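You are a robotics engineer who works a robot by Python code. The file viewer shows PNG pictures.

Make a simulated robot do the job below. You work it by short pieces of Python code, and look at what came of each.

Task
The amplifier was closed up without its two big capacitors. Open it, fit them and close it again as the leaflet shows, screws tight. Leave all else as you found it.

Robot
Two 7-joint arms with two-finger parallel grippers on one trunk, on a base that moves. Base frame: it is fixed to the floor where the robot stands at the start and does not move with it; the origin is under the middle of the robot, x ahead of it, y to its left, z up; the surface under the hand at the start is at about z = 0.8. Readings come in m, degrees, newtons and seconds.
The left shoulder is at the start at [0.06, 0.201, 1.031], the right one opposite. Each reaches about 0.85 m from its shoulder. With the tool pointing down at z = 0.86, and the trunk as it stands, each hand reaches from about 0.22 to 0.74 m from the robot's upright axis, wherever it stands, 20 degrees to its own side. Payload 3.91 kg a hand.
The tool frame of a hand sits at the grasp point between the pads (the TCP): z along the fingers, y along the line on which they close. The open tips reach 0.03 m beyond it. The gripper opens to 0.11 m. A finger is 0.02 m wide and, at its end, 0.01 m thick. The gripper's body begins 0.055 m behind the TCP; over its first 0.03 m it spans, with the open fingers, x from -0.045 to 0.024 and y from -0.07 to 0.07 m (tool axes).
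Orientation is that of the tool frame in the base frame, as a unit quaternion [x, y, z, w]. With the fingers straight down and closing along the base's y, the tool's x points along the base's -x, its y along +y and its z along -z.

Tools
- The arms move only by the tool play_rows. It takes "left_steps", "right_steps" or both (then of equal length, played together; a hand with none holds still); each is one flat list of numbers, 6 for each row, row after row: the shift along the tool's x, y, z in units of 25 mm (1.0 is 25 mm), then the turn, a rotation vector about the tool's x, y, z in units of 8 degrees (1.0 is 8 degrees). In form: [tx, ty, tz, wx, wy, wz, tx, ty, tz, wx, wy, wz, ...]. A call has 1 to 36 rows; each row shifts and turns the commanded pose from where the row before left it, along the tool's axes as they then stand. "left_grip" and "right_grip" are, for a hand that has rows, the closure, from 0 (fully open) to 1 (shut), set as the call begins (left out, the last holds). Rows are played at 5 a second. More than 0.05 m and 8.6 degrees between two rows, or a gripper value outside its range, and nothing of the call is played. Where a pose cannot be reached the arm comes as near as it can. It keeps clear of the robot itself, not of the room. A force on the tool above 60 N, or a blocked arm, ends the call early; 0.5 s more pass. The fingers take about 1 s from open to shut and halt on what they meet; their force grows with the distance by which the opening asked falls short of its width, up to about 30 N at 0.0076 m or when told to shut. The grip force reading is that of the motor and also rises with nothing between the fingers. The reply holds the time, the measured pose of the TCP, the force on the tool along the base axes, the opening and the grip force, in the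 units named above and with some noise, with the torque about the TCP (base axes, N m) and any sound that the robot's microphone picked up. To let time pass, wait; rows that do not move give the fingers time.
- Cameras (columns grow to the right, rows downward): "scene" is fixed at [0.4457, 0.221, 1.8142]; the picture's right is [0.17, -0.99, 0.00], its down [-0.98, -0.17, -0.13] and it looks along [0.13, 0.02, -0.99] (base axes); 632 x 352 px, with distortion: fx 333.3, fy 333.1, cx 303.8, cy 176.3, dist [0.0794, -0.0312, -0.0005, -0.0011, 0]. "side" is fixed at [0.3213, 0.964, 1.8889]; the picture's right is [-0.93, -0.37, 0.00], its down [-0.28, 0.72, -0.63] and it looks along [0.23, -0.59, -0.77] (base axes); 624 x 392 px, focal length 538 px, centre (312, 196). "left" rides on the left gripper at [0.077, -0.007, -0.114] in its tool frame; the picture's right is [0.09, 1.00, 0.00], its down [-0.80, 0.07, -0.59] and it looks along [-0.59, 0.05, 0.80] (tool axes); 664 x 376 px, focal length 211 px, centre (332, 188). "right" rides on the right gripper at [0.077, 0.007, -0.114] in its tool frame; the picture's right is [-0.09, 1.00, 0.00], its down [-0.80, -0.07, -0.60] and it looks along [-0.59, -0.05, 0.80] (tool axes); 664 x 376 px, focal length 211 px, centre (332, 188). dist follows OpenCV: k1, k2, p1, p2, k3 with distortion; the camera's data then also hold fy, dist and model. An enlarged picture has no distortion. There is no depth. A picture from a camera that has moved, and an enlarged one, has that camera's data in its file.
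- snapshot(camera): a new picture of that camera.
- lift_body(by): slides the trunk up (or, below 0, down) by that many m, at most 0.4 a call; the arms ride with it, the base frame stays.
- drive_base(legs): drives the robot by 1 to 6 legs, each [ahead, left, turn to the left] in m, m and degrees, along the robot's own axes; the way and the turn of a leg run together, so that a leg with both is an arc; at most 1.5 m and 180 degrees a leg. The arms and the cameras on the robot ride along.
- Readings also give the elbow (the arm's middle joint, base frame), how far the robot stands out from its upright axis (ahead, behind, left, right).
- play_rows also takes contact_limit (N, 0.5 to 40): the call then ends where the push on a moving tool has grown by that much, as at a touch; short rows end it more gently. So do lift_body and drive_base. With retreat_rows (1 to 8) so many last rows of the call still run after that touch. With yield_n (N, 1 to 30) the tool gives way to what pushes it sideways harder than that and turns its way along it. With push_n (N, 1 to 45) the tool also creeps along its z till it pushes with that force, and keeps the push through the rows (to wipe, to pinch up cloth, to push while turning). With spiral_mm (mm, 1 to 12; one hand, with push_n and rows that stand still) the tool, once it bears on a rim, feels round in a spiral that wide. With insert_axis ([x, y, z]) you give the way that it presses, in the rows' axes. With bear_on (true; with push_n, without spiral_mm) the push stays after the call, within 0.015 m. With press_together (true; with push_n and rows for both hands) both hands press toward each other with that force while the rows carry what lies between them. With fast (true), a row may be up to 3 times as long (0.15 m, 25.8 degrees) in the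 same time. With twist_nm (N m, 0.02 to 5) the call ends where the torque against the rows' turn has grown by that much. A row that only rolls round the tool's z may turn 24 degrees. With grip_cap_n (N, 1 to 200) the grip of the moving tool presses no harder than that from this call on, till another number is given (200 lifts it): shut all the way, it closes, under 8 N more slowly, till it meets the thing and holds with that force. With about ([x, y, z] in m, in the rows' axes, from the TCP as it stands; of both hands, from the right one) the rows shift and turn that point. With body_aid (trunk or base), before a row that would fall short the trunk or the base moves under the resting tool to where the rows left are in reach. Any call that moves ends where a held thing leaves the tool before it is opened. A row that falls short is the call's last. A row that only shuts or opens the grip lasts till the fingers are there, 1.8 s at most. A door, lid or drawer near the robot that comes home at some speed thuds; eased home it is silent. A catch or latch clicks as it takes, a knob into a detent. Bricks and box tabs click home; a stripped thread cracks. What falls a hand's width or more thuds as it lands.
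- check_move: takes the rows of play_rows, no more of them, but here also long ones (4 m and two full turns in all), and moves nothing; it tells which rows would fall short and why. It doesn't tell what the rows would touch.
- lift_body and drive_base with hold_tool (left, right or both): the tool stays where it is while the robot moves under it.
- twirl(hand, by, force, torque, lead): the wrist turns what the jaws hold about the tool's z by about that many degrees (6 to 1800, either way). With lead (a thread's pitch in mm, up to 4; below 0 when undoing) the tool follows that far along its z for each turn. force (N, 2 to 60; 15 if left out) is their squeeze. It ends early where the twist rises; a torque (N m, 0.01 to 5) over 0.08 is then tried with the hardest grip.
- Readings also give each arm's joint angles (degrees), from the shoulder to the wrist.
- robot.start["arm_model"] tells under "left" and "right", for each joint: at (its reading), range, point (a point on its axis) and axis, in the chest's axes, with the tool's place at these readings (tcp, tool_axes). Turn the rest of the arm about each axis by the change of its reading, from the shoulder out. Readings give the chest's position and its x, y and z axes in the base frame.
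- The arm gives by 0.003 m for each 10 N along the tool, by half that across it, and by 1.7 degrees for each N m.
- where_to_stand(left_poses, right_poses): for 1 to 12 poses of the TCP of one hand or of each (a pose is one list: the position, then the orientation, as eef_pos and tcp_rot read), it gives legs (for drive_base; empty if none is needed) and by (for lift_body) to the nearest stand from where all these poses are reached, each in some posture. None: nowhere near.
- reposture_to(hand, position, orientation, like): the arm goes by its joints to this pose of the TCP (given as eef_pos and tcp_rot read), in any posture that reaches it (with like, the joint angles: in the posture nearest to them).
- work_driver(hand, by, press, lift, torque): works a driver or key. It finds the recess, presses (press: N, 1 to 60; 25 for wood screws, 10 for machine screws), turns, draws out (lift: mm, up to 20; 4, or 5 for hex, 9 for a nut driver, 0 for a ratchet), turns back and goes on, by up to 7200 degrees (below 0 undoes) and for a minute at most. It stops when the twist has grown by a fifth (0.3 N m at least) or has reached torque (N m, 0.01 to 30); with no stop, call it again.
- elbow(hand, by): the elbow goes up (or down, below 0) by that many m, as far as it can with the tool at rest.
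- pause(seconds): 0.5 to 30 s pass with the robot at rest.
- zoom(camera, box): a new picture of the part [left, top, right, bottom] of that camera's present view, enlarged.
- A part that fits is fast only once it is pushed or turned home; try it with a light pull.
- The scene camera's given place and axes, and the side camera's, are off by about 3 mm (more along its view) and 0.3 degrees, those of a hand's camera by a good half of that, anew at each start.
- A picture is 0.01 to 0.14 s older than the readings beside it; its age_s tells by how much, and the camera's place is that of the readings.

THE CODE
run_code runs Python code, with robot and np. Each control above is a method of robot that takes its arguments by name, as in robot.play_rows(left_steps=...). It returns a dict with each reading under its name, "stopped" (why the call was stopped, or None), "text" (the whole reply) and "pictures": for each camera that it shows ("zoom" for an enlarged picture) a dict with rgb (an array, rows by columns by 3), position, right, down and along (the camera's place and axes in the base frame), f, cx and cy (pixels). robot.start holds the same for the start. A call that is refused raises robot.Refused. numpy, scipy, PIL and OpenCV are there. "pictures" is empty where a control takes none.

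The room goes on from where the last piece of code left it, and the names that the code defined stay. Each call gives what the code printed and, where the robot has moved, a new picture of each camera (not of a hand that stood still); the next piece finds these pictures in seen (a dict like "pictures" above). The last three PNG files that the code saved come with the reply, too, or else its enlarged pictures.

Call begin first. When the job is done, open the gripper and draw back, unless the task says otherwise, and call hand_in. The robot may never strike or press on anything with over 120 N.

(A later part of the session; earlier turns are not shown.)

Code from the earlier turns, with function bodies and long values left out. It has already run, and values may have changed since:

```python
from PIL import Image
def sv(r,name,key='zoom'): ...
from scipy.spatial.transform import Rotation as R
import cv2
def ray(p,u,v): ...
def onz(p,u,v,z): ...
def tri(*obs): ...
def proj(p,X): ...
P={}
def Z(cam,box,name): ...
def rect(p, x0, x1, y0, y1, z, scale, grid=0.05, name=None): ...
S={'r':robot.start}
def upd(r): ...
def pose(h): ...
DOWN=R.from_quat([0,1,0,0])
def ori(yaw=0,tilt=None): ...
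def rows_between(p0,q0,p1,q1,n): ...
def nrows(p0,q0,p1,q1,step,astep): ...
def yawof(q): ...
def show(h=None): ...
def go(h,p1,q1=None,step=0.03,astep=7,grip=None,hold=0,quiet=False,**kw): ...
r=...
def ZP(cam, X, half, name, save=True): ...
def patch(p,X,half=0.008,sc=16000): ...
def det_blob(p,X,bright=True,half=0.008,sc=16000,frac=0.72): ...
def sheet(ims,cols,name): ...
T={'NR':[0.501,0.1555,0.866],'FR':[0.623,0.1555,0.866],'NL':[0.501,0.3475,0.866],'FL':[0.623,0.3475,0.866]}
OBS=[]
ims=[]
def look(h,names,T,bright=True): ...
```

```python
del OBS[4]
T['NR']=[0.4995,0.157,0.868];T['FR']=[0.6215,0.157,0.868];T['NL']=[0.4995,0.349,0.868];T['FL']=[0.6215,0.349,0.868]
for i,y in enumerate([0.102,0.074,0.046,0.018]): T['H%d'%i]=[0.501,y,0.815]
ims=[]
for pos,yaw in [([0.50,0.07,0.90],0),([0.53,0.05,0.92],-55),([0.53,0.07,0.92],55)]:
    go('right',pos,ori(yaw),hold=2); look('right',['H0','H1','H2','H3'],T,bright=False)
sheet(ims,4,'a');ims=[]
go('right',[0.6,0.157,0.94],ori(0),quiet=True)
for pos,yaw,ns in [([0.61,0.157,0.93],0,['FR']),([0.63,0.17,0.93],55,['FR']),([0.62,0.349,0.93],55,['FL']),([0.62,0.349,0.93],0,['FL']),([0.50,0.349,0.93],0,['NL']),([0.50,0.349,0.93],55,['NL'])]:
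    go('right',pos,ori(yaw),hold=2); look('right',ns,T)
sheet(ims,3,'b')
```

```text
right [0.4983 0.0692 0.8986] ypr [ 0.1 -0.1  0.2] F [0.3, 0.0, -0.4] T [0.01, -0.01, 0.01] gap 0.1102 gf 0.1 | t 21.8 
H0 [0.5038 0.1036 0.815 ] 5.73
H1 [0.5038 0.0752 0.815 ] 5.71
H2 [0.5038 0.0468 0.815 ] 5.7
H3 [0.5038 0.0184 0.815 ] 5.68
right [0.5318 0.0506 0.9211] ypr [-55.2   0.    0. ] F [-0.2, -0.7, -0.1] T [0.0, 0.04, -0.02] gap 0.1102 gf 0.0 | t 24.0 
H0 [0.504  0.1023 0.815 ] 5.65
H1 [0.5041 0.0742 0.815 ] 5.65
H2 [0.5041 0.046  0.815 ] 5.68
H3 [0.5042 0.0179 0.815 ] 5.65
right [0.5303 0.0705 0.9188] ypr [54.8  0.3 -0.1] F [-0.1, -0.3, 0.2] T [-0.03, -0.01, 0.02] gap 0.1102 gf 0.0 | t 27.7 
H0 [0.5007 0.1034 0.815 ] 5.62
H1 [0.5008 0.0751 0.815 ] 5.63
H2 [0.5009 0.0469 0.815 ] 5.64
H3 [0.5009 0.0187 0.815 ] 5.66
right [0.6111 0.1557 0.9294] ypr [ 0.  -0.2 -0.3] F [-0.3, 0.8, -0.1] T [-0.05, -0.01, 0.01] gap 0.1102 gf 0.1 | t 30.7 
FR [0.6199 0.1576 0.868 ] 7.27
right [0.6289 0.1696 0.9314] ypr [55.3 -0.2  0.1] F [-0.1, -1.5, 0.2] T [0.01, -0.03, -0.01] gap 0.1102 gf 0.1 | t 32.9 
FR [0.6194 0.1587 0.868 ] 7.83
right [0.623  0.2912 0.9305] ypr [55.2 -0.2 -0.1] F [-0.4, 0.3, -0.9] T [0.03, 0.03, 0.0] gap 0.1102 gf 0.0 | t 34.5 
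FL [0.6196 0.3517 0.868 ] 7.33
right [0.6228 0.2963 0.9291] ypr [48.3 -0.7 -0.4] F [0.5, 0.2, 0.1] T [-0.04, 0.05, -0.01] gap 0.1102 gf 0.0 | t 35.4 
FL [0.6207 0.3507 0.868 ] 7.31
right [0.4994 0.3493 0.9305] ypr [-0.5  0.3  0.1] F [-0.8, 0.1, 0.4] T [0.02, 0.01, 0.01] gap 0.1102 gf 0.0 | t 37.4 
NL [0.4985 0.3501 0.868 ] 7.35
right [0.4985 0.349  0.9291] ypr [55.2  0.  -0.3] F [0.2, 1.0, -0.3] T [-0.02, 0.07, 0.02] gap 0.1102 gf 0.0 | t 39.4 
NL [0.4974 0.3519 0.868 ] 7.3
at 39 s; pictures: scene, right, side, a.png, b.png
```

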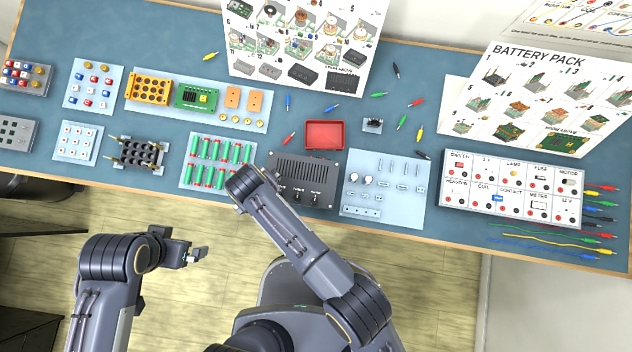

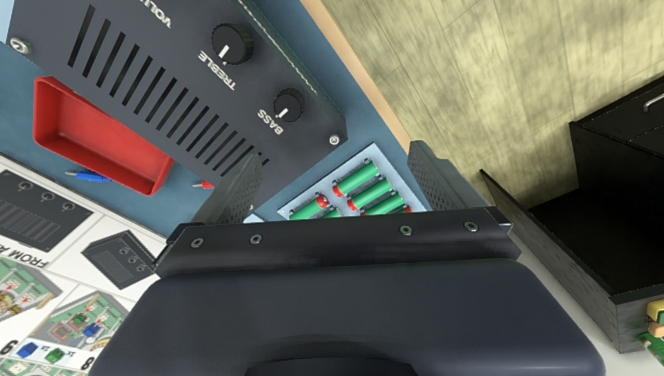

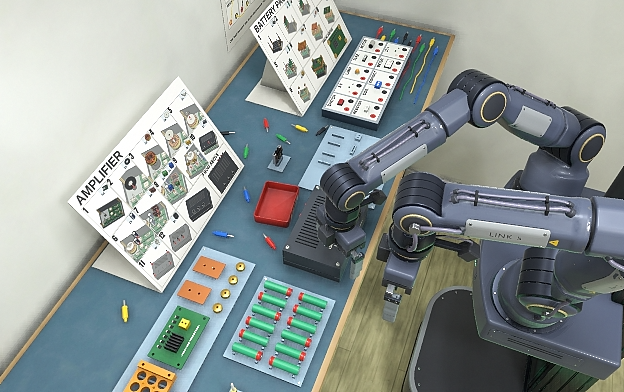

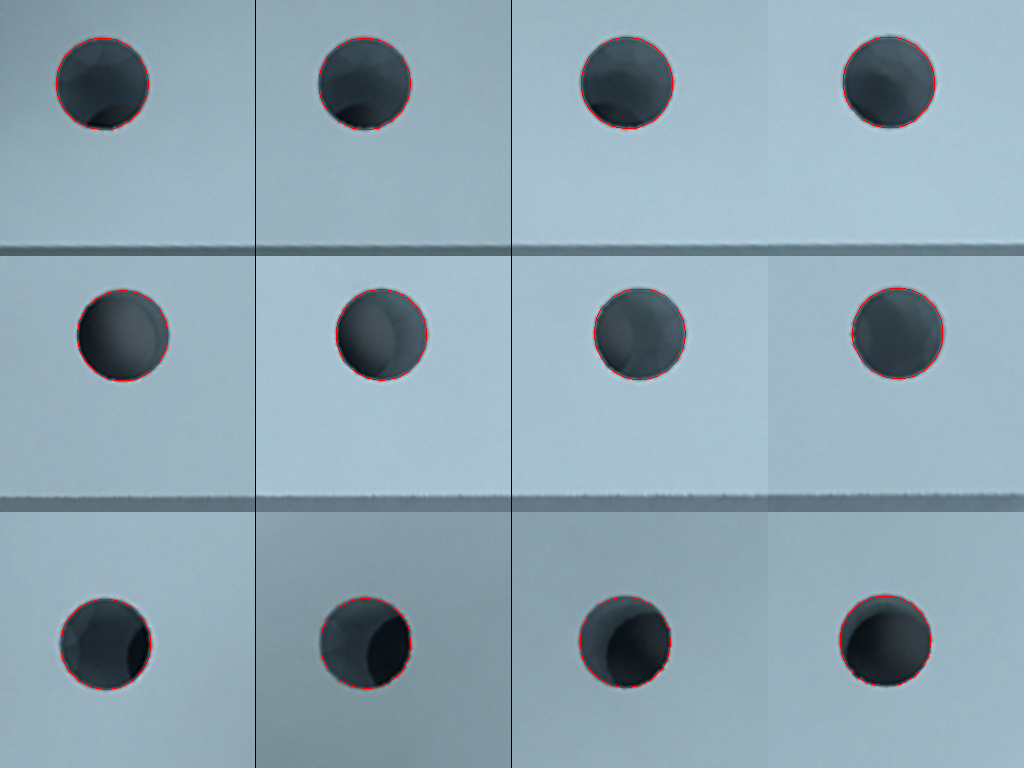

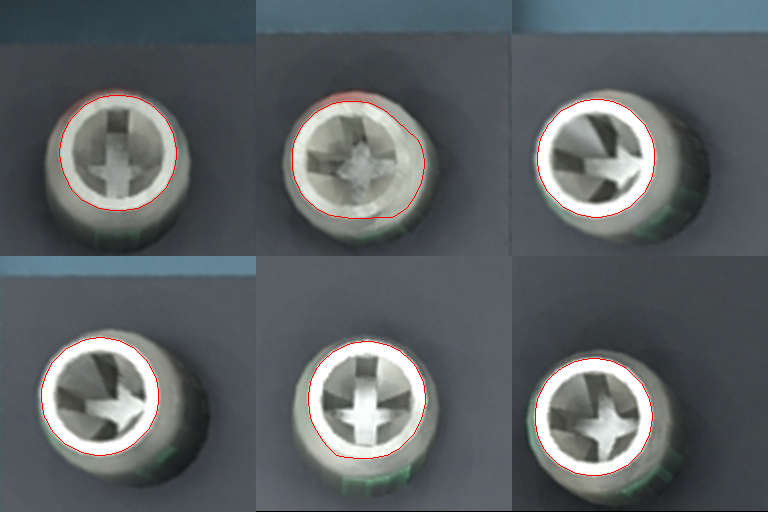

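```python
from scipy.optimize import least_squares
print([(i,o[1]) for i,o in enumerate(OBS)])
OBS=[o for i,o in enumerate(OBS) if i!=18]
CAL={'left':np.zeros(6),'right':np.zeros(6)}
def fix(p,h,c=None):
    c=CAL[h] if c is None else c
    q=p['hand'][1]; dR=R.from_rotvec(q.apply(c[3:]))
    o=dict(p);o['position']=np.array(p['position'])+q.apply(c[:3])
    for k in('right','down','along'): o[k]=dR.apply(np.array(p[k]))
    return o
def bundle(hands,verbose=True):
    obs=[o for o in OBS if o[0] in hands];names=sorted({o[1] for o in obs})
    def res(x,ret=False):
        out=[]
        for h,k,p,uv in obs:
            c=x[6*hands.index(h):6*hands.index(h)+6];X=x[6*len(hands)+3*names.index(k):][:3]
            o,d=ray(fix(p,h,c),*uv);e=(X-o)-d*((X-o)@d);out+=list(e/0.00015)
        if ret: return np.array(out).reshape(-1,3)*0.15
        for i in range(len(hands)): out+=list(x[6*i:6*i+3]/0.002)+list(x[6*i+3:6*i+6]/np.radians(0.2))
        return np.array(out)
    x0=np.concatenate([np.zeros(6*len(hands))]+[T[k] for k in names])
    s=least_squares(res,x0,loss='soft_l1',x_scale=1e-3)
    cov=np.sqrt(np.diag(np.linalg.inv(s.jac.T@s.jac)))
    for i,h in enumerate(hands): CAL[h]=s.x[6*i:6*i+6];print(h,CAL[h][:3]*1000,np.degrees(CAL[h][3:]),'sd',cov[6*i:6*i+3]*1000)
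    for j,k in enumerate(names): T[k]=s.x[6*len(hands)+3*j:][:3];print(k,T[k],'sd',np.round(cov[6*len(hands)+3*j:][:3]*1000,2))
    print(np.round(np.linalg.norm(res(s.x,True),axis=1),2))
bundle(['right'])
```

```text
[(0, 'NR'), (1, 'NR'), (2, 'NR'), (3, 'NR'), (4, 'NR'), (5, 'H0'), (6, 'H1'), (7, 'H2'), (8, 'H3'), (9, 'H0'), (10, 'H1'), (11, 'H2'), (12, 'H3'), (13, 'H0'), (14, 'H1'), (15, 'H2'), (16, 'H3'), (17, 'FR'), (18, 'FR'), (19, 'FL'), (20, 'FL'), (21, 'NL'), (22, 'NL')]
right [-0.8084  0.837  -0.2525] [ 0.7782 -0.0871  0.0515] sd [0.7003 0.8954 2.013 ]
FL [0.6171 0.3402 0.885 ] sd [0.73 1.53 3.02]
FR [0.6289 0.1554 0.8528] sd [24106904.55  1913096.59 47860727.37]
H0 [0.5026 0.1008 0.8206] sd [0.17 0.19 2.07]
H1 [0.5027 0.0732 0.8208] sd [0.13 0.13 2.07]
H2 [0.5027 0.0457 0.8211] sd [0.13 0.12 2.07]
H3 [0.5027 0.0182 0.8214] sd [0.17 0.17 2.09]
NL [0.4965 0.349  0.8767] sd [0.43 0.21 2.13]
NR [0.4979 0.1568 0.8737] sd [0.18 0.15 2.04]
[0.1  0.22 0.26 0.39 0.78 0.21 0.14 0.04 0.07 0.17 0.14 0.07 0.06 0.05
 0.06 0.04 0.06 0.   0.04 0.04 0.38 0.48]
at 39 s; pictures: none, as the robot has not moved
```

```python
for i in range(4):
    r=upd(robot.pause(seconds=0.5));p=ZP('right',T['NL'],55,'tmp',save=False);pp,q=pose('right')
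    W,im,dia=det_blob(p,[0.4975,0.351,0.868])
    print(pp,np.round(yawof(q),2),p['position'],p['along'],W,p['f'],p['cx'],p['cy'])
for h,k,p,uv in OBS:
    pp,q=p['hand'];print(k,q.inv().apply(p['position']-pp),q.inv().apply(p['along']),np.round(uv),p['f'],p['cx'],p['cy'])
```

```text
[0.4985 0.3489 0.929 ] [55.03  0.   -0.26] [0.4486 0.2919 1.0428] [ 0.3855  0.4538 -0.8034] [0.4974 0.3519 0.868 ] 1272.5 326.0 465.7
[0.4985 0.3489 0.929 ] [55.03  0.   -0.26] [0.4486 0.2919 1.0428] [ 0.3856  0.4537 -0.8035] [0.4974 0.3519 0.868 ] 1272.5 326.0 465.7
[0.4985 0.3489 0.929 ] [55.03  0.   -0.26] [0.4486 0.2919 1.0428] [ 0.3856  0.4537 -0.8034] [0.4974 0.3519 0.868 ] 1272.5 326.0 465.7
[0.4985 0.3489 0.929 ] [55.03  0.   -0.26] [0.4486 0.2919 1.0428] [ 0.3856  0.4537 -0.8034] [0.4974 0.3519 0.868 ] 1272.5 326.0 465.7
NR [ 0.0771  0.0068 -0.1129] [-0.5918 -0.0532  0.8043] [350. 174.] 1272.5 344.1 610.5
NR [ 0.0764  0.0068 -0.1141] [-0.5921 -0.0517  0.8042] [351. 189.] 1258.1 320.1 310.3
NR [ 0.0773  0.006  -0.1132] [-0.593  -0.0509  0.8035] [363. 198.] 1272.5 319.9 447.6
NR [ 0.0771  0.0067 -0.1137] [-0.5932 -0.054   0.8034] [323. 181.] 1272.5 332.0 453.6
NR [ 0.0773  0.0069 -0.113 ] [-0.5926 -0.0528  0.8038] [346. 171.] 1258.1 349.9 596.8
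H0 [ 0.0758  0.007  -0.1147] [-0.5932 -0.0549  0.8032] [340. 203.] 1272.5 126.8 544.1
H1 [ 0.0758  0.007  -0.1147] [-0.5932 -0.0549  0.8032] [340. 206.] 1272.5 301.8 532.1
H2 [ 0.0758  0.007  -0.1147] [-0.5932 -0.0549  0.8032] [342. 203.] 1272.5 476.9 514.0
H3 [ 0.0758  0.007  -0.1147] [-0.5932 -0.0549  0.8032] [341. 206.] 1272.5 645.9 501.9
H0 [ 0.0766  0.0083 -0.1125] [-0.5919 -0.0546  0.8041] [354. 199.] 1272.5 350.1 984.8
H1 [ 0.0766  0.0083 -0.1125] [-0.5919 -0.0546  0.8041] [350. 200.] 1272.5 434.6 803.7
H2 [ 0.0766  0.0083 -0.1125] [-0.5919 -0.0546  0.8041] [346. 199.] 1272.5 507.1 646.8
H3 [ 0.0766  0.0083 -0.1125] [-0.5919 -0.0546  0.8041] [346. 197.] 1272.5 573.5 507.9
H0 [ 0.077   0.0068 -0.1135] [-0.5919 -0.0526  0.8043] [335. 192.] 1258.1 87.3 537.1
H1 [ 0.077   0.0068 -0.1135] [-0.5919 -0.0526  0.8043] [337. 190.] 1272.5 181.1 664.9
H2 [ 0.077   0.0068 -0.1135] [-0.5919 -0.0526  0.8043] [338. 194.] 1272.5 289.7 809.7
H3 [ 0.077   0.0068 -0.1135] [-0.5919 -0.0526  0.8043] [338. 191.] 1272.5 410.5 966.7
FR [ 0.0778  0.0057 -0.1124] [-0.5932 -0.0502  0.8035] [333. 178.] 1272.5 307.9 405.3
FL [ 0.076   0.0054 -0.1138] [-0.5914 -0.0527  0.8046] [353. 194.] 1272.5 96.6 242.3
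FL [ 0.0763  0.0075 -0.113 ] [-0.5905 -0.0544  0.8051] [345. 189.] 1272.5 90.5 272.5
NL [ 0.077   0.0079 -0.1142] [-0.5923 -0.0525  0.8042] [341. 181.] 1258.1 343.9 471.5
NL [ 0.0753  0.0076 -0.1138] [-0.5932 -0.0522  0.8034] [357. 193.] 1258.1 343.9 477.5
at 41 s; pictures: scene, side, 105_zoom.png, 108_zoom.png, 111_zoom.png
```

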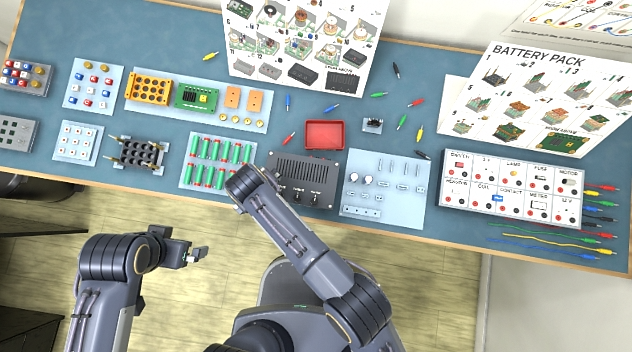

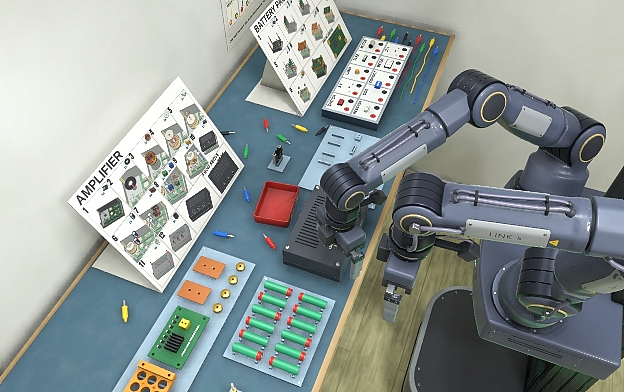

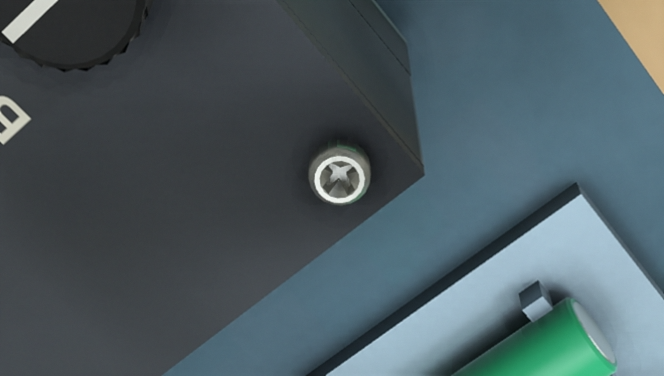

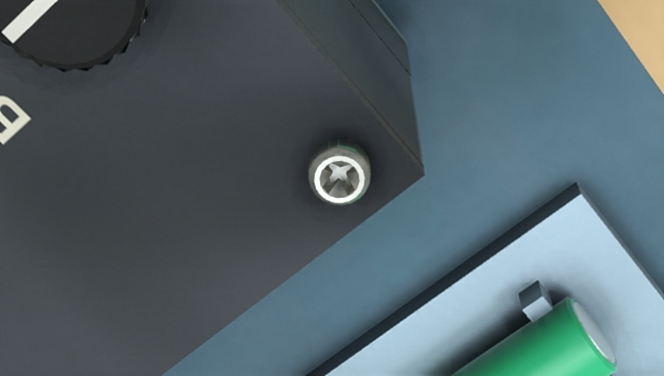

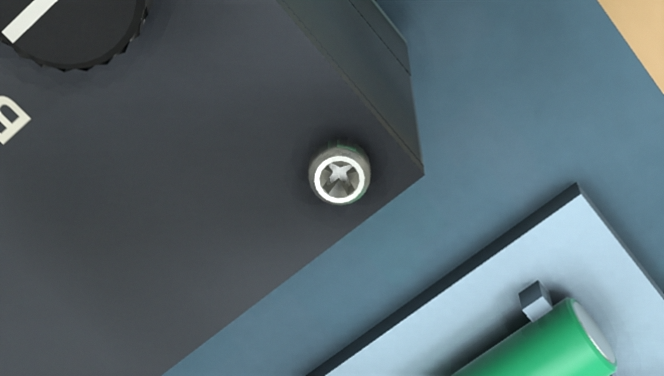

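```python
def camR(p): return R.from_matrix(np.stack([p['right'],p['down'],p['along']],1))
MS={'left':[],'right':[]}
def addmount(h,p,hp):
    pp,q=hp; MS[h].append((q.inv().apply(np.array(p['position'])-pp),(q.inv()*camR(p)).as_quat()))
seenp=set()
for h,k,p,uv in OBS:
    key=tuple(p['position'])
    if key not in seenp: seenp.add(key);addmount(h,p,p['hand'])
def mount(h):
    a=np.array([m[0] for m in MS[h]]);return a.mean(0),R.from_quat([m[1] for m in MS[h]]).mean()
print(mount('right')[0],mount('right')[1].as_matrix())
def bundle(hands,sig=0.00012):
    obs=[o for o in OBS if o[0] in hands];names=sorted({o[1] for o in obs})
    X0=np.concatenate([T[k] for k in names]);nh=6*len(hands)
    def res(x,ret=False):
        out=[];x=x*1e-3
        for h,k,p,uv in obs:
            c=x[6*hands.index(h):][:6];j=3*names.index(k);X=X0[j:j+3]+x[nh+j:][:3]
            o,d=ray(fix(p,h,c),*uv);e=(X-o)-d*((X-o)@d);out+=list(e/sig)
        if ret: return np.array(out).reshape(-1,3)*sig*1000
        for i in range(len(hands)): out+=list(x[6*i:6*i+3]/0.002)+list(x[6*i+3:6*i+6]/np.radians(0.2))
        for grp in (['NR','NL','FR','FL'],['H0','H1','H2','H3']):
            zs=[X0[3*names.index(k)+2]+x[nh+3*names.index(k)+2] for k in grp if k in names]
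            out+=[(z-np.mean(zs))/0.0001 for z in zs]
        return np.array(out)
    s=least_squares(res,np.zeros(nh+len(X0)),diff_step=None,method='lm')
    cov=np.sqrt(np.diag(np.linalg.inv(s.jac.T@s.jac)));x=s.x*1e-3
    for i,h in enumerate(hands): CAL[h]=x[6*i:6*i+6];print(h,CAL[h][:3]*1000,np.degrees(CAL[h][3:]),'sd',cov[6*i:6*i+3],np.degrees(cov[6*i+3:6*i+6]*1e-3))
    for j,k in enumerate(names): T[k]=X0[3*j:3*j+3]+x[nh+3*j:][:3];print(k,T[k],'sd',np.round(cov[nh+3*j:][:3],2))
    print(np.round(np.linalg.norm(res(s.x,True),axis=1),2))
bundle(['right'])
```

```text
[ 0.0767  0.0069 -0.1135] [[-0.089  -0.8008 -0.5923]
 [ 0.996  -0.0716 -0.0528]
 [-0.0001 -0.5947  0.804 ]]
right [ 0.0363  0.5497 -0.4656] [ 0.694  -0.3308  0.0198] sd [0.4377 0.3622 1.9619] [0.0854 0.1075 0.0974]
FL [0.6203 0.3473 0.8746] sd [0.15 0.2  1.95]
FR [0.6181 0.1562 0.8745] sd [0.17 0.14 1.95]
H0 [0.5026 0.1008 0.8215] sd [0.11 0.11 1.97]
H1 [0.5027 0.0733 0.8215] sd [0.09 0.08 1.97]
H2 [0.5027 0.0457 0.8216] sd [0.09 0.09 1.97]
H3 [0.5028 0.0181 0.8216] sd [0.11 0.11 1.97]
NL [0.4973 0.3493 0.8747] sd [0.12 0.11 1.95]
NR [0.4977 0.1568 0.8744] sd [0.08 0.07 1.95]
[0.13 0.23 0.35 0.51 0.53 0.25 0.17 0.05 0.08 0.23 0.2  0.15 0.13 0.09
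 0.09 0.11 0.19 0.   0.52 0.51 0.55 0.59]
at 41 s; pictures: none, as the robot has not moved
```

```python
def trial(use,sig=0.00012,pr=0.2):
    obs=[o for o in OBS if o[0]=='right'];names=sorted({o[1] for o in obs})
    X0=np.concatenate([T[k] for k in names]);nh=14
    def res(x,ret=False):
        out=[];x=x*1e-3;m=np.zeros(nh);m[use]=1;c=x[:nh]*m
        for h,k,p,uv in obs:
            j=3*names.index(k);X=X0[j:j+3]+x[nh+j:][:3]
            pf=fix(p,h,c[:6]);pf['f']=pf['f']*(1+c[6]);pf.pop('fy',None)
            dR=R.from_rotvec(c[10:13]);pf['position']=pf['position']+c[7:10]
            for kk in('right','down','along'): pf[kk]=dR.apply(pf[kk])
            a=(np.array(uv)-[pf['cx'],pf['cy']])/pf['f'];uv2=np.array([pf['cx'],pf['cy']])+pf['f']*a*(1+c[13]*(a@a))
            o,d=ray(pf,*uv2);e=(X-o)-d*((X-o)@d);out+=list(e/sig)
        if ret: return np.array(out).reshape(-1,3)*sig*1000
        out+=list(x[:3]/0.002)+list(x[3:6]/np.radians(pr))+[x[6]/0.03]+list(x[7:10]/0.002)+list(x[10:13]/np.radians(0.3))+[x[13]/0.05]
        for grp in (['NR','NL','FR','FL'],['H0','H1','H2','H3']):
            zs=[X0[3*names.index(k)+2]+x[nh+3*names.index(k)+2] for k in grp if k in names]
            out+=[(z-np.mean(zs))/0.0001 for z in zs]
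        return np.array(out)
    s=least_squares(res,np.zeros(nh+len(X0)),method='lm');x=s.x*1e-3
    print(use,'cost',round(s.cost,1),'t',x[:3]*1e3,'r',np.degrees(x[3:6]),'f',round(x[6],4),'wt',x[7:10]*1e3,'wr',np.degrees(x[10:13]),'k',round(x[13],4))
    print({k:np.round(X0[3*j:3*j+3]+x[nh+3*j:][:3],4).tolist() for j,k in enumerate(names)})
    print(np.round(np.linalg.norm(res(s.x,True),axis=1),2))
b=[0,1,2,3,4,5]
trial(b,pr=3);trial(b+[6]);trial(b+[10,11,12]);trial(b+[6,13]);trial([7,8,9,10,11,12])
```

```text
[0, 1, 2, 3, 4, 5] cost 76.4 t [ 0.5652  1.2286 -0.3885] r [ 0.8595 -0.4703  0.099 ] f 0.0 wt [0. 0. 0.] wr [0. 0. 0.] k 0.0
{'FL': [0.6203, 0.3474, 0.8745], 'FR': [0.6181, 0.1563, 0.8745], 'H0': [0.5026, 0.1008, 0.8215], 'H1': [0.5027, 0.0733, 0.8215], 'H2': [0.5027, 0.0457, 0.8216], 'H3': [0.5028, 0.0181, 0.8216], 'NL': [0.4973, 0.3493, 0.8746], 'NR': [0.4977, 0.1568, 0.8743]}
[0.11 0.27 0.28 0.53 0.53 0.27 0.18 0.04 0.1  0.22 0.19 0.14 0.14 0.09
 0.08 0.1  0.22 0.   0.52 0.51 0.52 0.56]
[0, 1, 2, 3, 4, 5, 6] cost 79.9 t [ 1.6434  0.8395 -0.6637] r [ 0.6822 -0.0559  0.0715] f 0.0235 wt [0. 0. 0.] wr [0. 0. 0.] k 0.0
{'FL': [0.6204, 0.347, 0.8712], 'FR': [0.6181, 0.1562, 0.8712], 'H0': [0.5027, 0.1008, 0.818], 'H1': [0.5027, 0.0732, 0.818], 'H2': [0.5028, 0.0457, 0.818], 'H3': [0.5029, 0.0182, 0.818], 'NL': [0.4973, 0.3493, 0.8713], 'NR': [0.4977, 0.1568, 0.871]}
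[0.13 0.18 0.34 0.49 0.44 0.18 0.15 0.07 0.06 0.08 0.18 0.22 0.22 0.11
 0.05 0.15 0.25 0.   0.5  0.49 0.55 0.6 ]
[0, 1, 2, 3, 4, 5, 10, 11, 12] cost 77.1 t [-1.2373  0.2399 -0.533 ] r [ 0.6126 -0.0104  0.0088] f 0.0 wt [0. 0. 0.] wr [-0.0974 -0.5169 -0.013 ] k 0.0
{'FL': [0.6217, 0.3465, 0.8754], 'FR': [0.6197, 0.1559, 0.8753], 'H0': [0.5045, 0.1003, 0.8217], 'H1': [0.5046, 0.0729, 0.8217], 'H2': [0.5047, 0.0454, 0.8218], 'H3': [0.5048, 0.0178, 0.8218], 'NL': [0.4989, 0.3489, 0.8754], 'NR': [0.4994, 0.1564, 0.8752]}
[0.12 0.22 0.27 0.59 0.33 0.29 0.17 0.01 0.18 0.23 0.19 0.12 0.07 0.17
 0.12 0.12 0.2  0.   0.46 0.46 0.53 0.57]
[0, 1, 2, 3, 4, 5, 6, 13] cost 79.8 t [ 1.3862  0.8089 -0.634 ] r [ 0.6868 -0.0973  0.0682] f 0.0207 wt [0. 0. 0.] wr [0. 0. 0.] k 0.0031
{'FL': [0.6204, 0.347, 0.8718], 'FR': [0.6181, 0.1562, 0.8717], 'H0': [0.5027, 0.1008, 0.8186], 'H1': [0.5027, 0.0732, 0.8186], 'H2': [0.5028, 0.0457, 0.8186], 'H3': [0.5029, 0.0181, 0.8186], 'NL': [0.4973, 0.3493, 0.8719], 'NR': [0.4977, 0.1568, 0.8716]}
[0.12 0.17 0.34 0.49 0.44 0.17 0.15 0.08 0.06 0.07 0.18 0.22 0.22 0.11
 0.04 0.16 0.26 0.   0.5  0.49 0.55 0.6 ]
[7, 8, 9, 10, 11, 12] cost 255.4 t [0. 0. 0.] r [0. 0. 0.] f 0.0 wt [0.0002 0.     0.0003] wr [-1.0035 -0.3607 -1.3645] k 0.0
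{'FL': [0.6223, 0.3436, 0.8718], 'FR': [0.6193, 0.1527, 0.8718], 'H0': [0.5045, 0.098, 0.8173], 'H1': [0.5039, 0.0701, 0.8174], 'H2': [0.5033, 0.0421, 0.8175], 'H3': [0.5028, 0.014, 0.8176], 'NL': [0.4983, 0.3458, 0.8718], 'NR': [0.4987, 0.1532, 0.8717]}
[0.62 0.8  0.56 0.55 0.78 0.22 0.35 0.53 0.7  0.63 0.54 0.43 0.34 0.74
 0.65 0.63 0.71 0.   0.41 0.4  0.44 0.47]
at 41 s; pictures: none, as the robot has not moved
```

```python
OBS0=list(OBS)
mt,mq=mount('right')
def viahand(p,wp=1,wq=1):
    pp,q=p['hand'];o=dict(p)
    Rc=camR(p);Rh=q*mq;Rm=Rc*R.from_rotvec(wq*(Rc.inv()*Rh).as_rotvec())
    tc=np.array(p['position'])-(Rc*mq.inv()).apply(mt)
    t=tc+wp*(pp-tc)
    o['position']=t+(Rm*mq.inv()).apply(mt);M=Rm.as_matrix()
    o['right'],o['down'],o['along']=M[:,0],M[:,1],M[:,2];return o
for wp,wq in [(1,1),(1,0),(0,1),(0.5,0.5)]:
    OBS=[(h,k,viahand(p,wp,wq),uv) for h,k,p,uv in OBS0];print(wp,wq);trial(b)
OBS=OBS0
```

```text
1 1
[0, 1, 2, 3, 4, 5] cost 221.6 t [ 2.6153 -0.3157 -2.866 ] r [ 0.2281 -0.2109  0.1888] f 0.0 wt [0. 0. 0.] wr [0. 0. 0.] k 0.0
{'FL': [0.6195, 0.3493, 0.8709], 'FR': [0.6195, 0.157, 0.8708], 'H0': [0.5012, 0.1025, 0.8161], 'H1': [0.5012, 0.074, 0.8161], 'H2': [0.5012, 0.0455, 0.8162], 'H3': [0.5011, 0.0169, 0.8162], 'NL': [0.4969, 0.3478, 0.8708], 'NR': [0.4975, 0.1571, 0.8707]}
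[0.25 0.6  0.25 0.68 0.79 0.24 0.21 0.16 0.13 0.14 0.17 0.19 0.23 0.14
 0.09 0.09 0.1  0.   1.46 1.46 0.24 0.23]
1 0
[0, 1, 2, 3, 4, 5] cost 215.8 t [ 2.4976 -0.2771 -2.9896] r [ 0.1632 -0.2306  0.324 ] f 0.0 wt [0. 0. 0.] wr [0. 0. 0.] k 0.0
{'FL': [0.6196, 0.349, 0.8716], 'FR': [0.6195, 0.1572, 0.8715], 'H0': [0.5013, 0.1024, 0.8168], 'H1': [0.5012, 0.0739, 0.8168], 'H2': [0.5011, 0.0455, 0.8169], 'H3': [0.501, 0.0171, 0.8169], 'NL': [0.4968, 0.3478, 0.8714], 'NR': [0.4974, 0.1572, 0.8714]}
[0.19 0.57 0.19 0.64 0.7  0.14 0.17 0.17 0.18 0.1  0.13 0.17 0.23 0.08
 0.08 0.1  0.11 0.   1.49 1.49 0.23 0.22]
0 1
[0, 1, 2, 3, 4, 5] cost 102.5 t [ 0.1752  0.5084 -0.3297] r [ 0.7568 -0.3181 -0.1165] f 0.0 wt [0. 0. 0.] wr [0. 0. 0.] k 0.0
{'FL': [0.6202, 0.3474, 0.874], 'FR': [0.6181, 0.1561, 0.8739], 'H0': [0.5025, 0.1009, 0.8208], 'H1': [0.5026, 0.0733, 0.8208], 'H2': [0.5028, 0.0457, 0.8209], 'H3': [0.5029, 0.018, 0.8209], 'NL': [0.4974, 0.3492, 0.874], 'NR': [0.4978, 0.1567, 0.8738]}
[0.18 0.32 0.42 0.59 0.65 0.32 0.2  0.03 0.13 0.28 0.24 0.18 0.15 0.05
 0.07 0.15 0.26 0.   0.47 0.46 0.56 0.61]
0.5 0.5
[0, 1, 2, 3, 4, 5] cost 120.8 t [ 1.3618  0.1488 -1.6693] r [ 0.4634 -0.2794  0.1115] f 0.0 wt [0. 0. 0.] wr [0. 0. 0.] k 0.0
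{'FL': [0.6199, 0.3483, 0.8727], 'FR': [0.6188, 0.1566, 0.8727], 'H0': [0.5019, 0.1016, 0.8188], 'H1': [0.5019, 0.0736, 0.8188], 'H2': [0.5019, 0.0456, 0.8189], 'H3': [0.502, 0.0175, 0.8189], 'NL': [0.4971, 0.3485, 0.8727], 'NR': [0.4976, 0.157, 0.8726]}
[0.18 0.38 0.22 0.55 0.65 0.23 0.19 0.1  0.02 0.19 0.18 0.17 0.17 0.04
 0.   0.07 0.14 0.   0.97 0.96 0.34 0.36]
at 41 s; pictures: none, as the robot has not moved
```

```python
CMD={}
def campose(h):
    p=robot.snapshot(camera=h)['pictures'][h];mt,mq=mount(h);q=camR(p)*mq.inv()
    return np.array(p['position'])-q.apply(mt),q
def sync(h):
    a,qa=pose(h)
    if len(MS[h])>3:
        b,qb=campose(h);CMD[h]=(0.3*a+0.7*b,R.from_quat([qa.as_quat(),qb.as_quat()]).mean())
    else: CMD[h]=(a,qa)
def go(h,p1,q1=None,step=0.03,astep=7,grip=None,hold=0,quiet=False,**kw):
    p0,q0=CMD[h]; q1=q0 if q1 is None else q1;p1=np.array(p1,float)
    n=nrows(p0,q0,p1,q1,step,astep); rows=rows_between(p0,q0,p1,q1,n)+[0.0]*6*hold
    for i in range(0,len(rows),216):
        a={h+'_steps':rows[i:i+216]}
        if grip is not None: a[h+'_grip']=grip
        r=upd(robot.play_rows(**a,**kw))
        if r['stopped']: break
    CMD[h]=(p1,q1)
    e=np.linalg.norm(pose(h)[0]-p1)
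    if r['stopped'] or e>0.004 or 'push_n' in kw or 'yield_n' in kw:
        if e>0.004: print('OFF by',round(e,4))
        sync(h)
    if not quiet: show(h)
    return r
sync('right');sync('left')
go('right',[0.50,0.2,0.94],ori(0))
base=np.array([0.50,0.157,0.915])
mt,mq=mount('right')
for d in [(0,0,0),(0.005,0,0),(0,0,0),(0,0.005,0),(0,0,0),(0,0,0.01),(0,0,0),(-0.005,-0.005,0),(0,0,0),(0.001,0,0),(0.002,0,0)]:
    go('right',base+d,ori(0),hold=3,quiet=True)
    p=ZP('right',[0.498,0.157,0.87],55,'tmp',save=False);addmount('right',p,p['hand'])
    W,im,dia=det_blob(p,[0.4985,0.158,0.87]);uv=proj(p,W)
    o=dict(p);o['position']=base+d+ori(0).apply(mt);M=(ori(0)*mq).as_matrix();o['right'],o['down'],o['along']=M.T
    print(d,'tcp',np.round((pose('right')[0]-base-d)*1e3,1),'cam',np.round((campose('right')[0]-base-d)*1e3,1),np.round(yawof(campose('right')[1]),2),'Wcam',W[:2]*1e3,'Wcmd',onz(o,*uv,0.87)[:2]*1e3)
Image.fromarray(im).save('a.png')
```

```text
right [0.4995 0.1986 0.9428] ypr [0.1 0.1 0.3] F [0.8, 0.4, 0.3] T [-0.02, -0.01, -0.01] gap 0.1102 gf 0.1 | t 43.4 
(0, 0, 0) tcp [ 0.3 -1.2 -0.3] cam [ 1.9 -0.9 -0.5] [0.24 0.28 0.18] Wcam [499.6729 157.9354] Wcmd [498.106  158.6971]
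(0.005, 0, 0) tcp [ 1.9 -0.6  0.1] cam [ 0.8 -1.1 -0.1] [0.23 0.26 0.24] Wcam [498.2628 158.109 ] Wcmd [497.656  159.0704]
(0, 0, 0) tcp [ 1.  -0.2 -0.6] cam [ 1.5 -0.5 -0.5] [0.2  0.27 0.1 ] Wcam [498.8433 158.5094] Wcmd [497.7306 158.9989]
(0, 0.005, 0) tcp [1.3 0.7 0.2] cam [ 0.9 -0.2 -0.2] [0.25 0.29 0.2 ] Wcam [498.5827 158.3502] Wcmd [497.9848 158.4776]
(0, 0, 0) tcp [ 1.2 -0.2 -0.8] cam [0.2 0.8 1.3] [0.36 0.34 0.22] Wcam [498.4175 159.054 ] Wcmd [497.8939 158.2247]
(0, 0, 0.01) tcp [1.1 0.  0.8] cam [ 1.6 -1.  -0.6] [0.27 0.31 0.22] Wcam [497.8682 157.7641] Wcmd [496.8175 158.6821]
(0, 0, 0) tcp [ 0.  -1.1  1. ] cam [ 0.7 -1.6 -0.2] [0.28 0.26 0.24] Wcam [498.0386 157.7884] Wcmd [497.6391 159.3746]
(-0.005, -0.005, 0) tcp [ 2.4 -0.9  0.1] cam [0.7 0.  0.4] [0.34 0.27 0.19] Wcam [497.6799 158.9522] Wcmd [497.046  158.8496]
(0, 0, 0) tcp [ 0.9 -0.3  0.1] cam [ 2.1  0.5 -0.4] [0.3  0.26 0.23] Wcam [499.6767 159.2451] Wcmd [498.0296 158.6213]
(0.001, 0, 0) tcp [ 0.3 -1.5  1.6] cam [ 0.1 -1.3  0.5] [0.2  0.28 0.23] Wcam [497.6858 157.7418] Wcmd [497.6691 158.9783]
(0.002, 0, 0) tcp [ 1.3 -0.6  0.9] cam [ 1.  -1.7 -0.1] [0.22 0.34 0.17] Wcam [498.1417 157.4572] Wcmd [497.4546 159.123 ]
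at 54 s; pictures: scene, right, side, a.png
```

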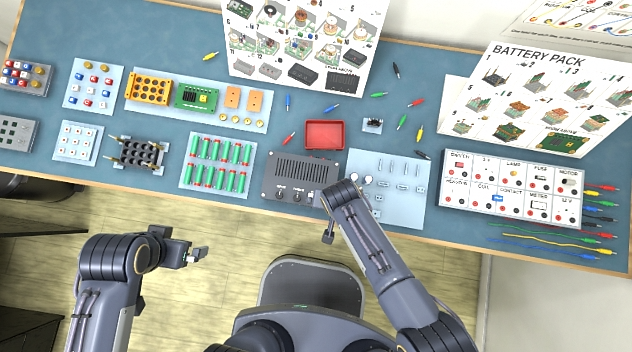

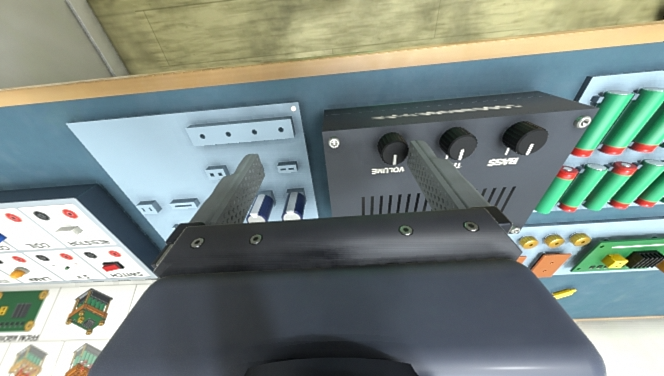

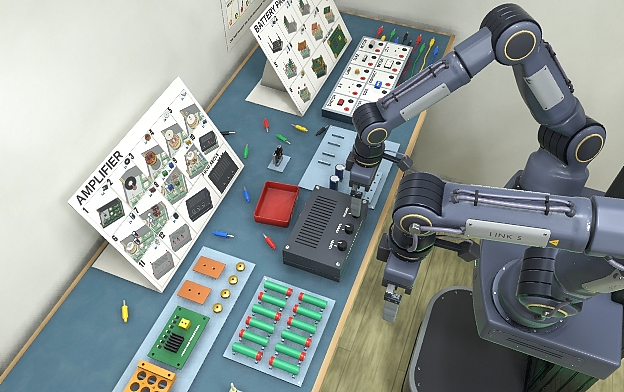

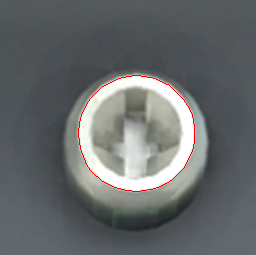

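```python
VAR={'left':1.0,'right':1.0}
def meas(h):
    a,qa=pose(h)
    if len(MS[h])>5:
        p=robot.snapshot(camera=h)['pictures'][h];mt,mq=mount(h);qb=camR(p)*mq.inv();b=np.array(p['position'])-qb.apply(mt)
        addmount(h,p,(a,qa))
        return (a+b)/2,R.from_quat([qa.as_quat(),qb.as_quat()]).mean(),0.2
    addmount(h,robot.snapshot(camera=h)['pictures'][h],(a,qa))
    return a,qa,0.4
def sync(h):
    a,qa,v=meas(h);CMD[h]=(a,qa);VAR[h]=v
def filt(h,qn=0.004):
    a,qa,v=meas(h);p,q=CMD[h];V=VAR[h]+qn;g=V/(V+v+0.08)
    CMD[h]=(p+g*(a-p),q*R.from_rotvec(g*(q.inv()*qa).as_rotvec()));VAR[h]=V*(1-g)
def go(h,p1,q1=None,step=0.03,astep=7,grip=None,hold=1,quiet=False,free=True,**kw):
    p0,q0=CMD[h]; q1=q0 if q1 is None else q1;p1=np.array(p1,float)
    n=nrows(p0,q0,p1,q1,step,astep); rows=rows_between(p0,q0,p1,q1,n)+[0.0]*6*hold
    for i in range(0,len(rows),216):
        a={h+'_steps':rows[i:i+216]}
        if grip is not None: a[h+'_grip']=grip
        r=upd(robot.play_rows(**a,**kw))
        if r['stopped']: break
    CMD[h]=(p1,q1)
    e=np.linalg.norm(pose(h)[0]-p1)
    if r['stopped'] or e>0.005 or 'push_n' in kw or 'yield_n' in kw:
        if e>0.005 and not r['stopped']: print('OFF by',round(e,4))
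        sync(h)
    elif free: filt(h,0.003+0.15*np.linalg.norm(p1-p0))
    if not quiet: show(h)
    return r
def gr(h,gap,rows=1,**kw):
    c=float(np.clip(1-gap/0.11,0,1))
    r=upd(robot.play_rows(**{h+'_steps':[0.0]*6*rows,h+'_grip':c},**kw));return r
CMD['right']=(CMD['right'][0]+[0.001,-0.0006,0.0001],R.from_euler('ZYX',[0.26,0.28,0.2],degrees=True)*CMD['right'][1]);VAR['right']=0.03
go('right',[0.56,-0.07,0.92],ori(0))
FT={}
for nm,g in [('a',0.03),('b',0.01),('c',0.0)]:
    r=gr('right',g,3);show('right')
    FT[nm]=(Z('right',[277,120,387,182],nm),S['r']['right_finger_gap'])
```

```text
right [ 0.5586 -0.0681  0.9189] ypr [-0.1 -0.1 -0.1] F [0.0, 1.8, 0.2] T [0.02, 0.0, 0.01] gap 0.1102 gf 0.2 | t 56.3 
right [ 0.5585 -0.0684  0.9189] ypr [-0.   0.1 -0.2] F [-0.2, 0.4, 0.6] T [0.0, -0.03, -0.01] gap 0.0308 gf 0.0 | t 58.3 
right [ 0.5585 -0.0682  0.9192] ypr [-0.   0.1 -0.2] F [0.3, 0.6, 0.5] T [0.02, -0.01, 0.01] gap 0.0104 gf 0.0 | t 59.5 
right [ 0.5584 -0.0679  0.9191] ypr [ 0.   0.  -0.2] F [-0.3, 0.6, 0.5] T [0.05, 0.01, 0.0] gap 0.0 gf 20.9 | t 60.7
at 61 s; pictures: scene, right, side, a.png, b.png, c.png
```

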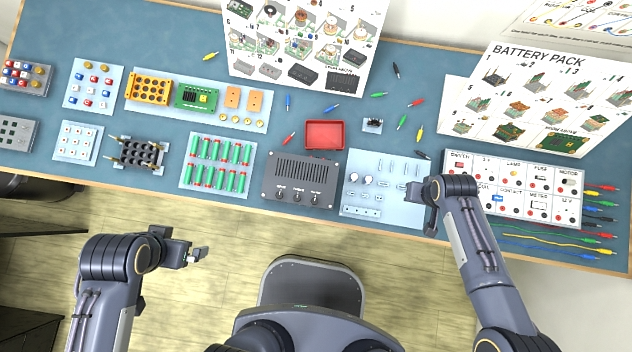

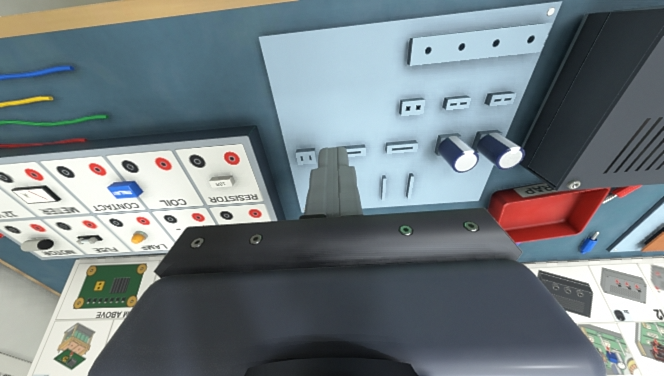

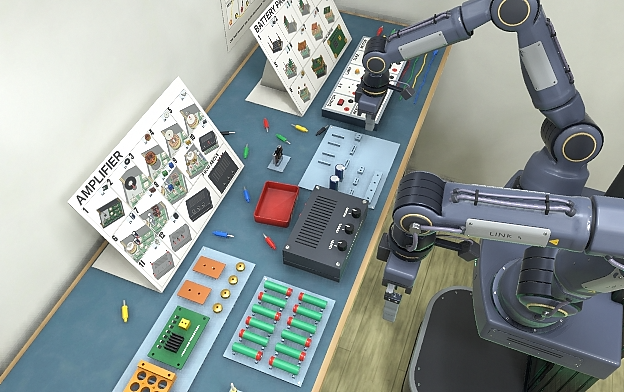

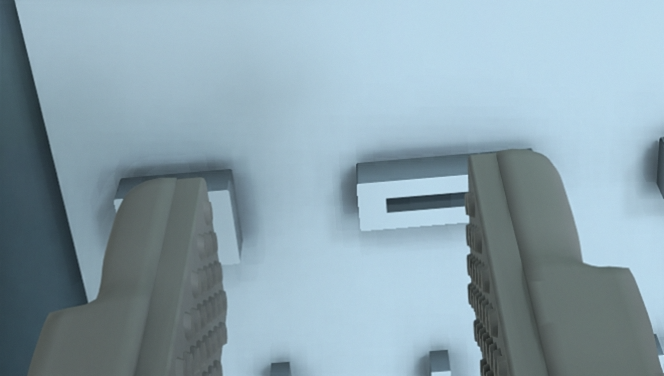

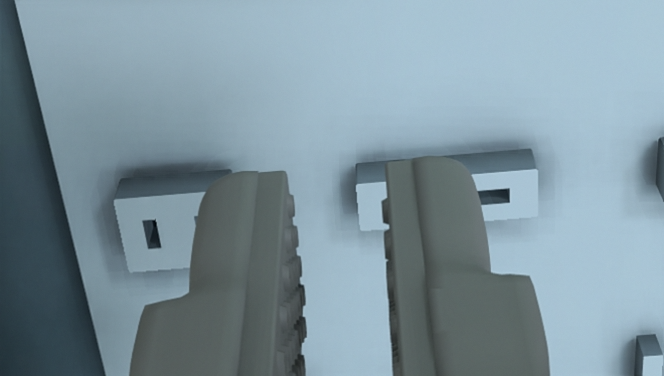

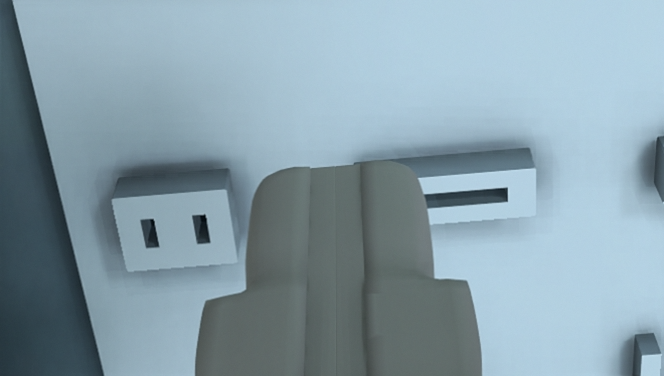

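```python
gr('right',0.11,3);show('right')
FT['d']=(Z('right',[200,130,310,192],'a'),S['r']['right_finger_gap'])
FT['e']=(Z('right',[360,115,470,177],'b'),S['r']['right_finger_gap'])
def up(name,box,k,out):
    im=Image.fromarray(P[name]['rgb']).crop(box);im=im.resize((im.width*k,im.height*k),Image.BICUBIC);return np.array(im)
def toolcam(p,h,cal=True):
    mt,mq=mount(h);o=dict(p);o['position']=mt.copy();M=mq.as_matrix();o['right'],o['down'],o['along']=M.T;o['hand']=(np.zeros(3),R.identity())
    return fix(o,h) if cal else o
for nm,uv in [('c',(333.5,166)),('a',(204,177)),('a',(469,154)),('b',(287,171)),('b',(386,161))]:
    print(nm,FT[nm][1],onz(toolcam(FT[nm][0],'right',False),*uv,0.03),onz(toolcam(FT[nm][0],'right',True),*uv,0.03))
```

```text
right [ 0.5582 -0.0676  0.9188] ypr [-0.1 -0.1 -0.2] F [0.5, -0.5, 0.2] T [0.03, 0.02, 0.03] gap 0.1099 gf 0.0 | t 62.7 
c 0.0 [0.0084 0.0009 0.03  ] [ 0.0071 -0.0004  0.03  ]
a 0.0308 [ 0.0083 -0.0152  0.03  ] [ 0.007  -0.0166  0.03  ]
a 0.0308 [0.0085 0.0174 0.03  ] [0.0073 0.0163 0.03  ]
b 0.0104 [ 0.0082 -0.0049  0.03  ] [ 0.0069 -0.0062  0.03  ]
b 0.0104 [0.0084 0.0073 0.03  ] [0.0072 0.0061 0.03  ]
at 63 s; pictures: scene, right, side, a.png, b.png
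```

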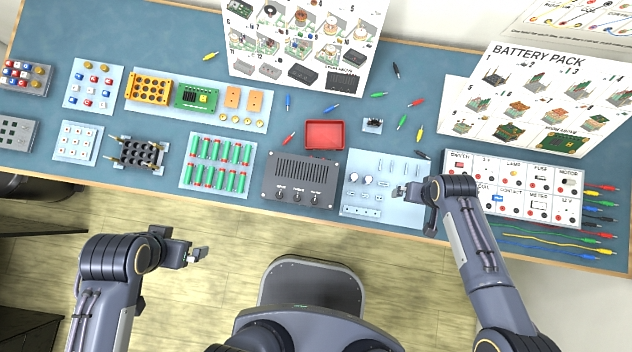

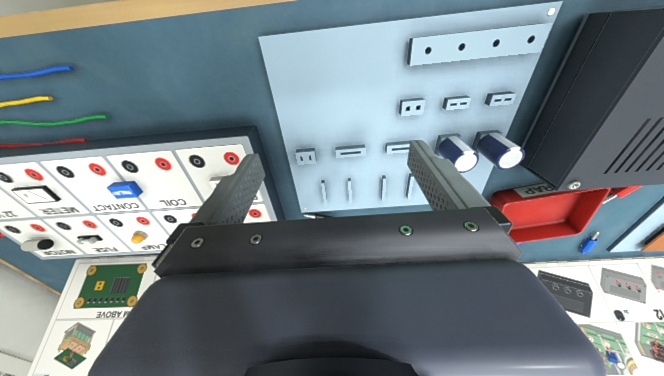

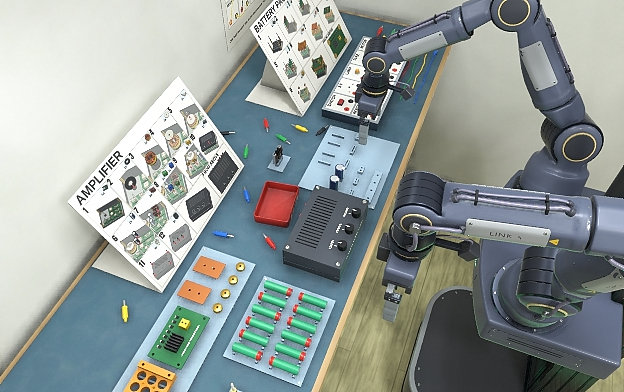

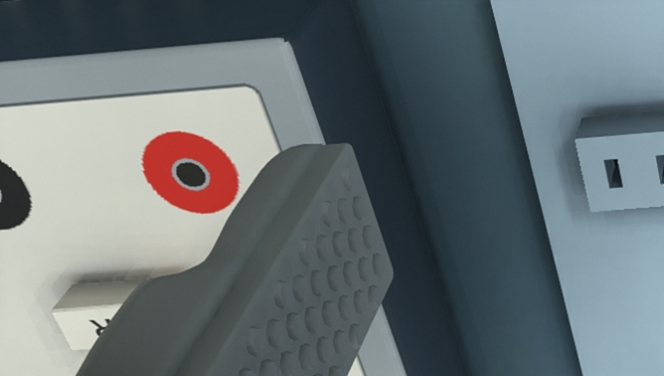

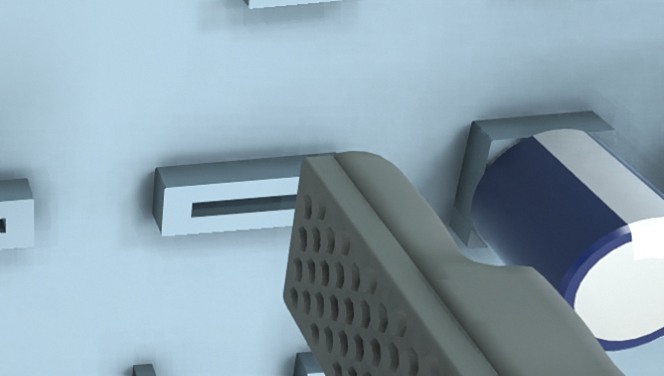

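```python
FP=[('d',(350,144),1,-1),('d',(394,274),-1,-1),('e',(302,157),1,1),('e',(283,297),-1,1),('a',(204,177),1,-1),('a',(469,154),1,1),('b',(287,171),1,-1),('b',(386,161),1,1)]
for nm,uv,sx,sy in FP[:4]:
    print(nm,FT[nm][1],onz(toolcam(FT[nm][0],'right',False),*uv,0.03),onz(toolcam(FT[nm][0],'right',True),*uv,0.03))
```

```text
d 0.1099 [ 0.0081 -0.0554  0.03  ] [ 0.0066 -0.0574  0.03  ]
d 0.1099 [-0.0113 -0.0553  0.03  ] [-0.0132 -0.0573  0.03  ]
e 0.1099 [0.0085 0.0575 0.03  ] [0.0075 0.0564 0.03  ]
e 0.1099 [-0.0109  0.0576  0.03  ] [-0.012   0.0565  0.03  ]
at 63 s; pictures: none, as the robot has not moved
```

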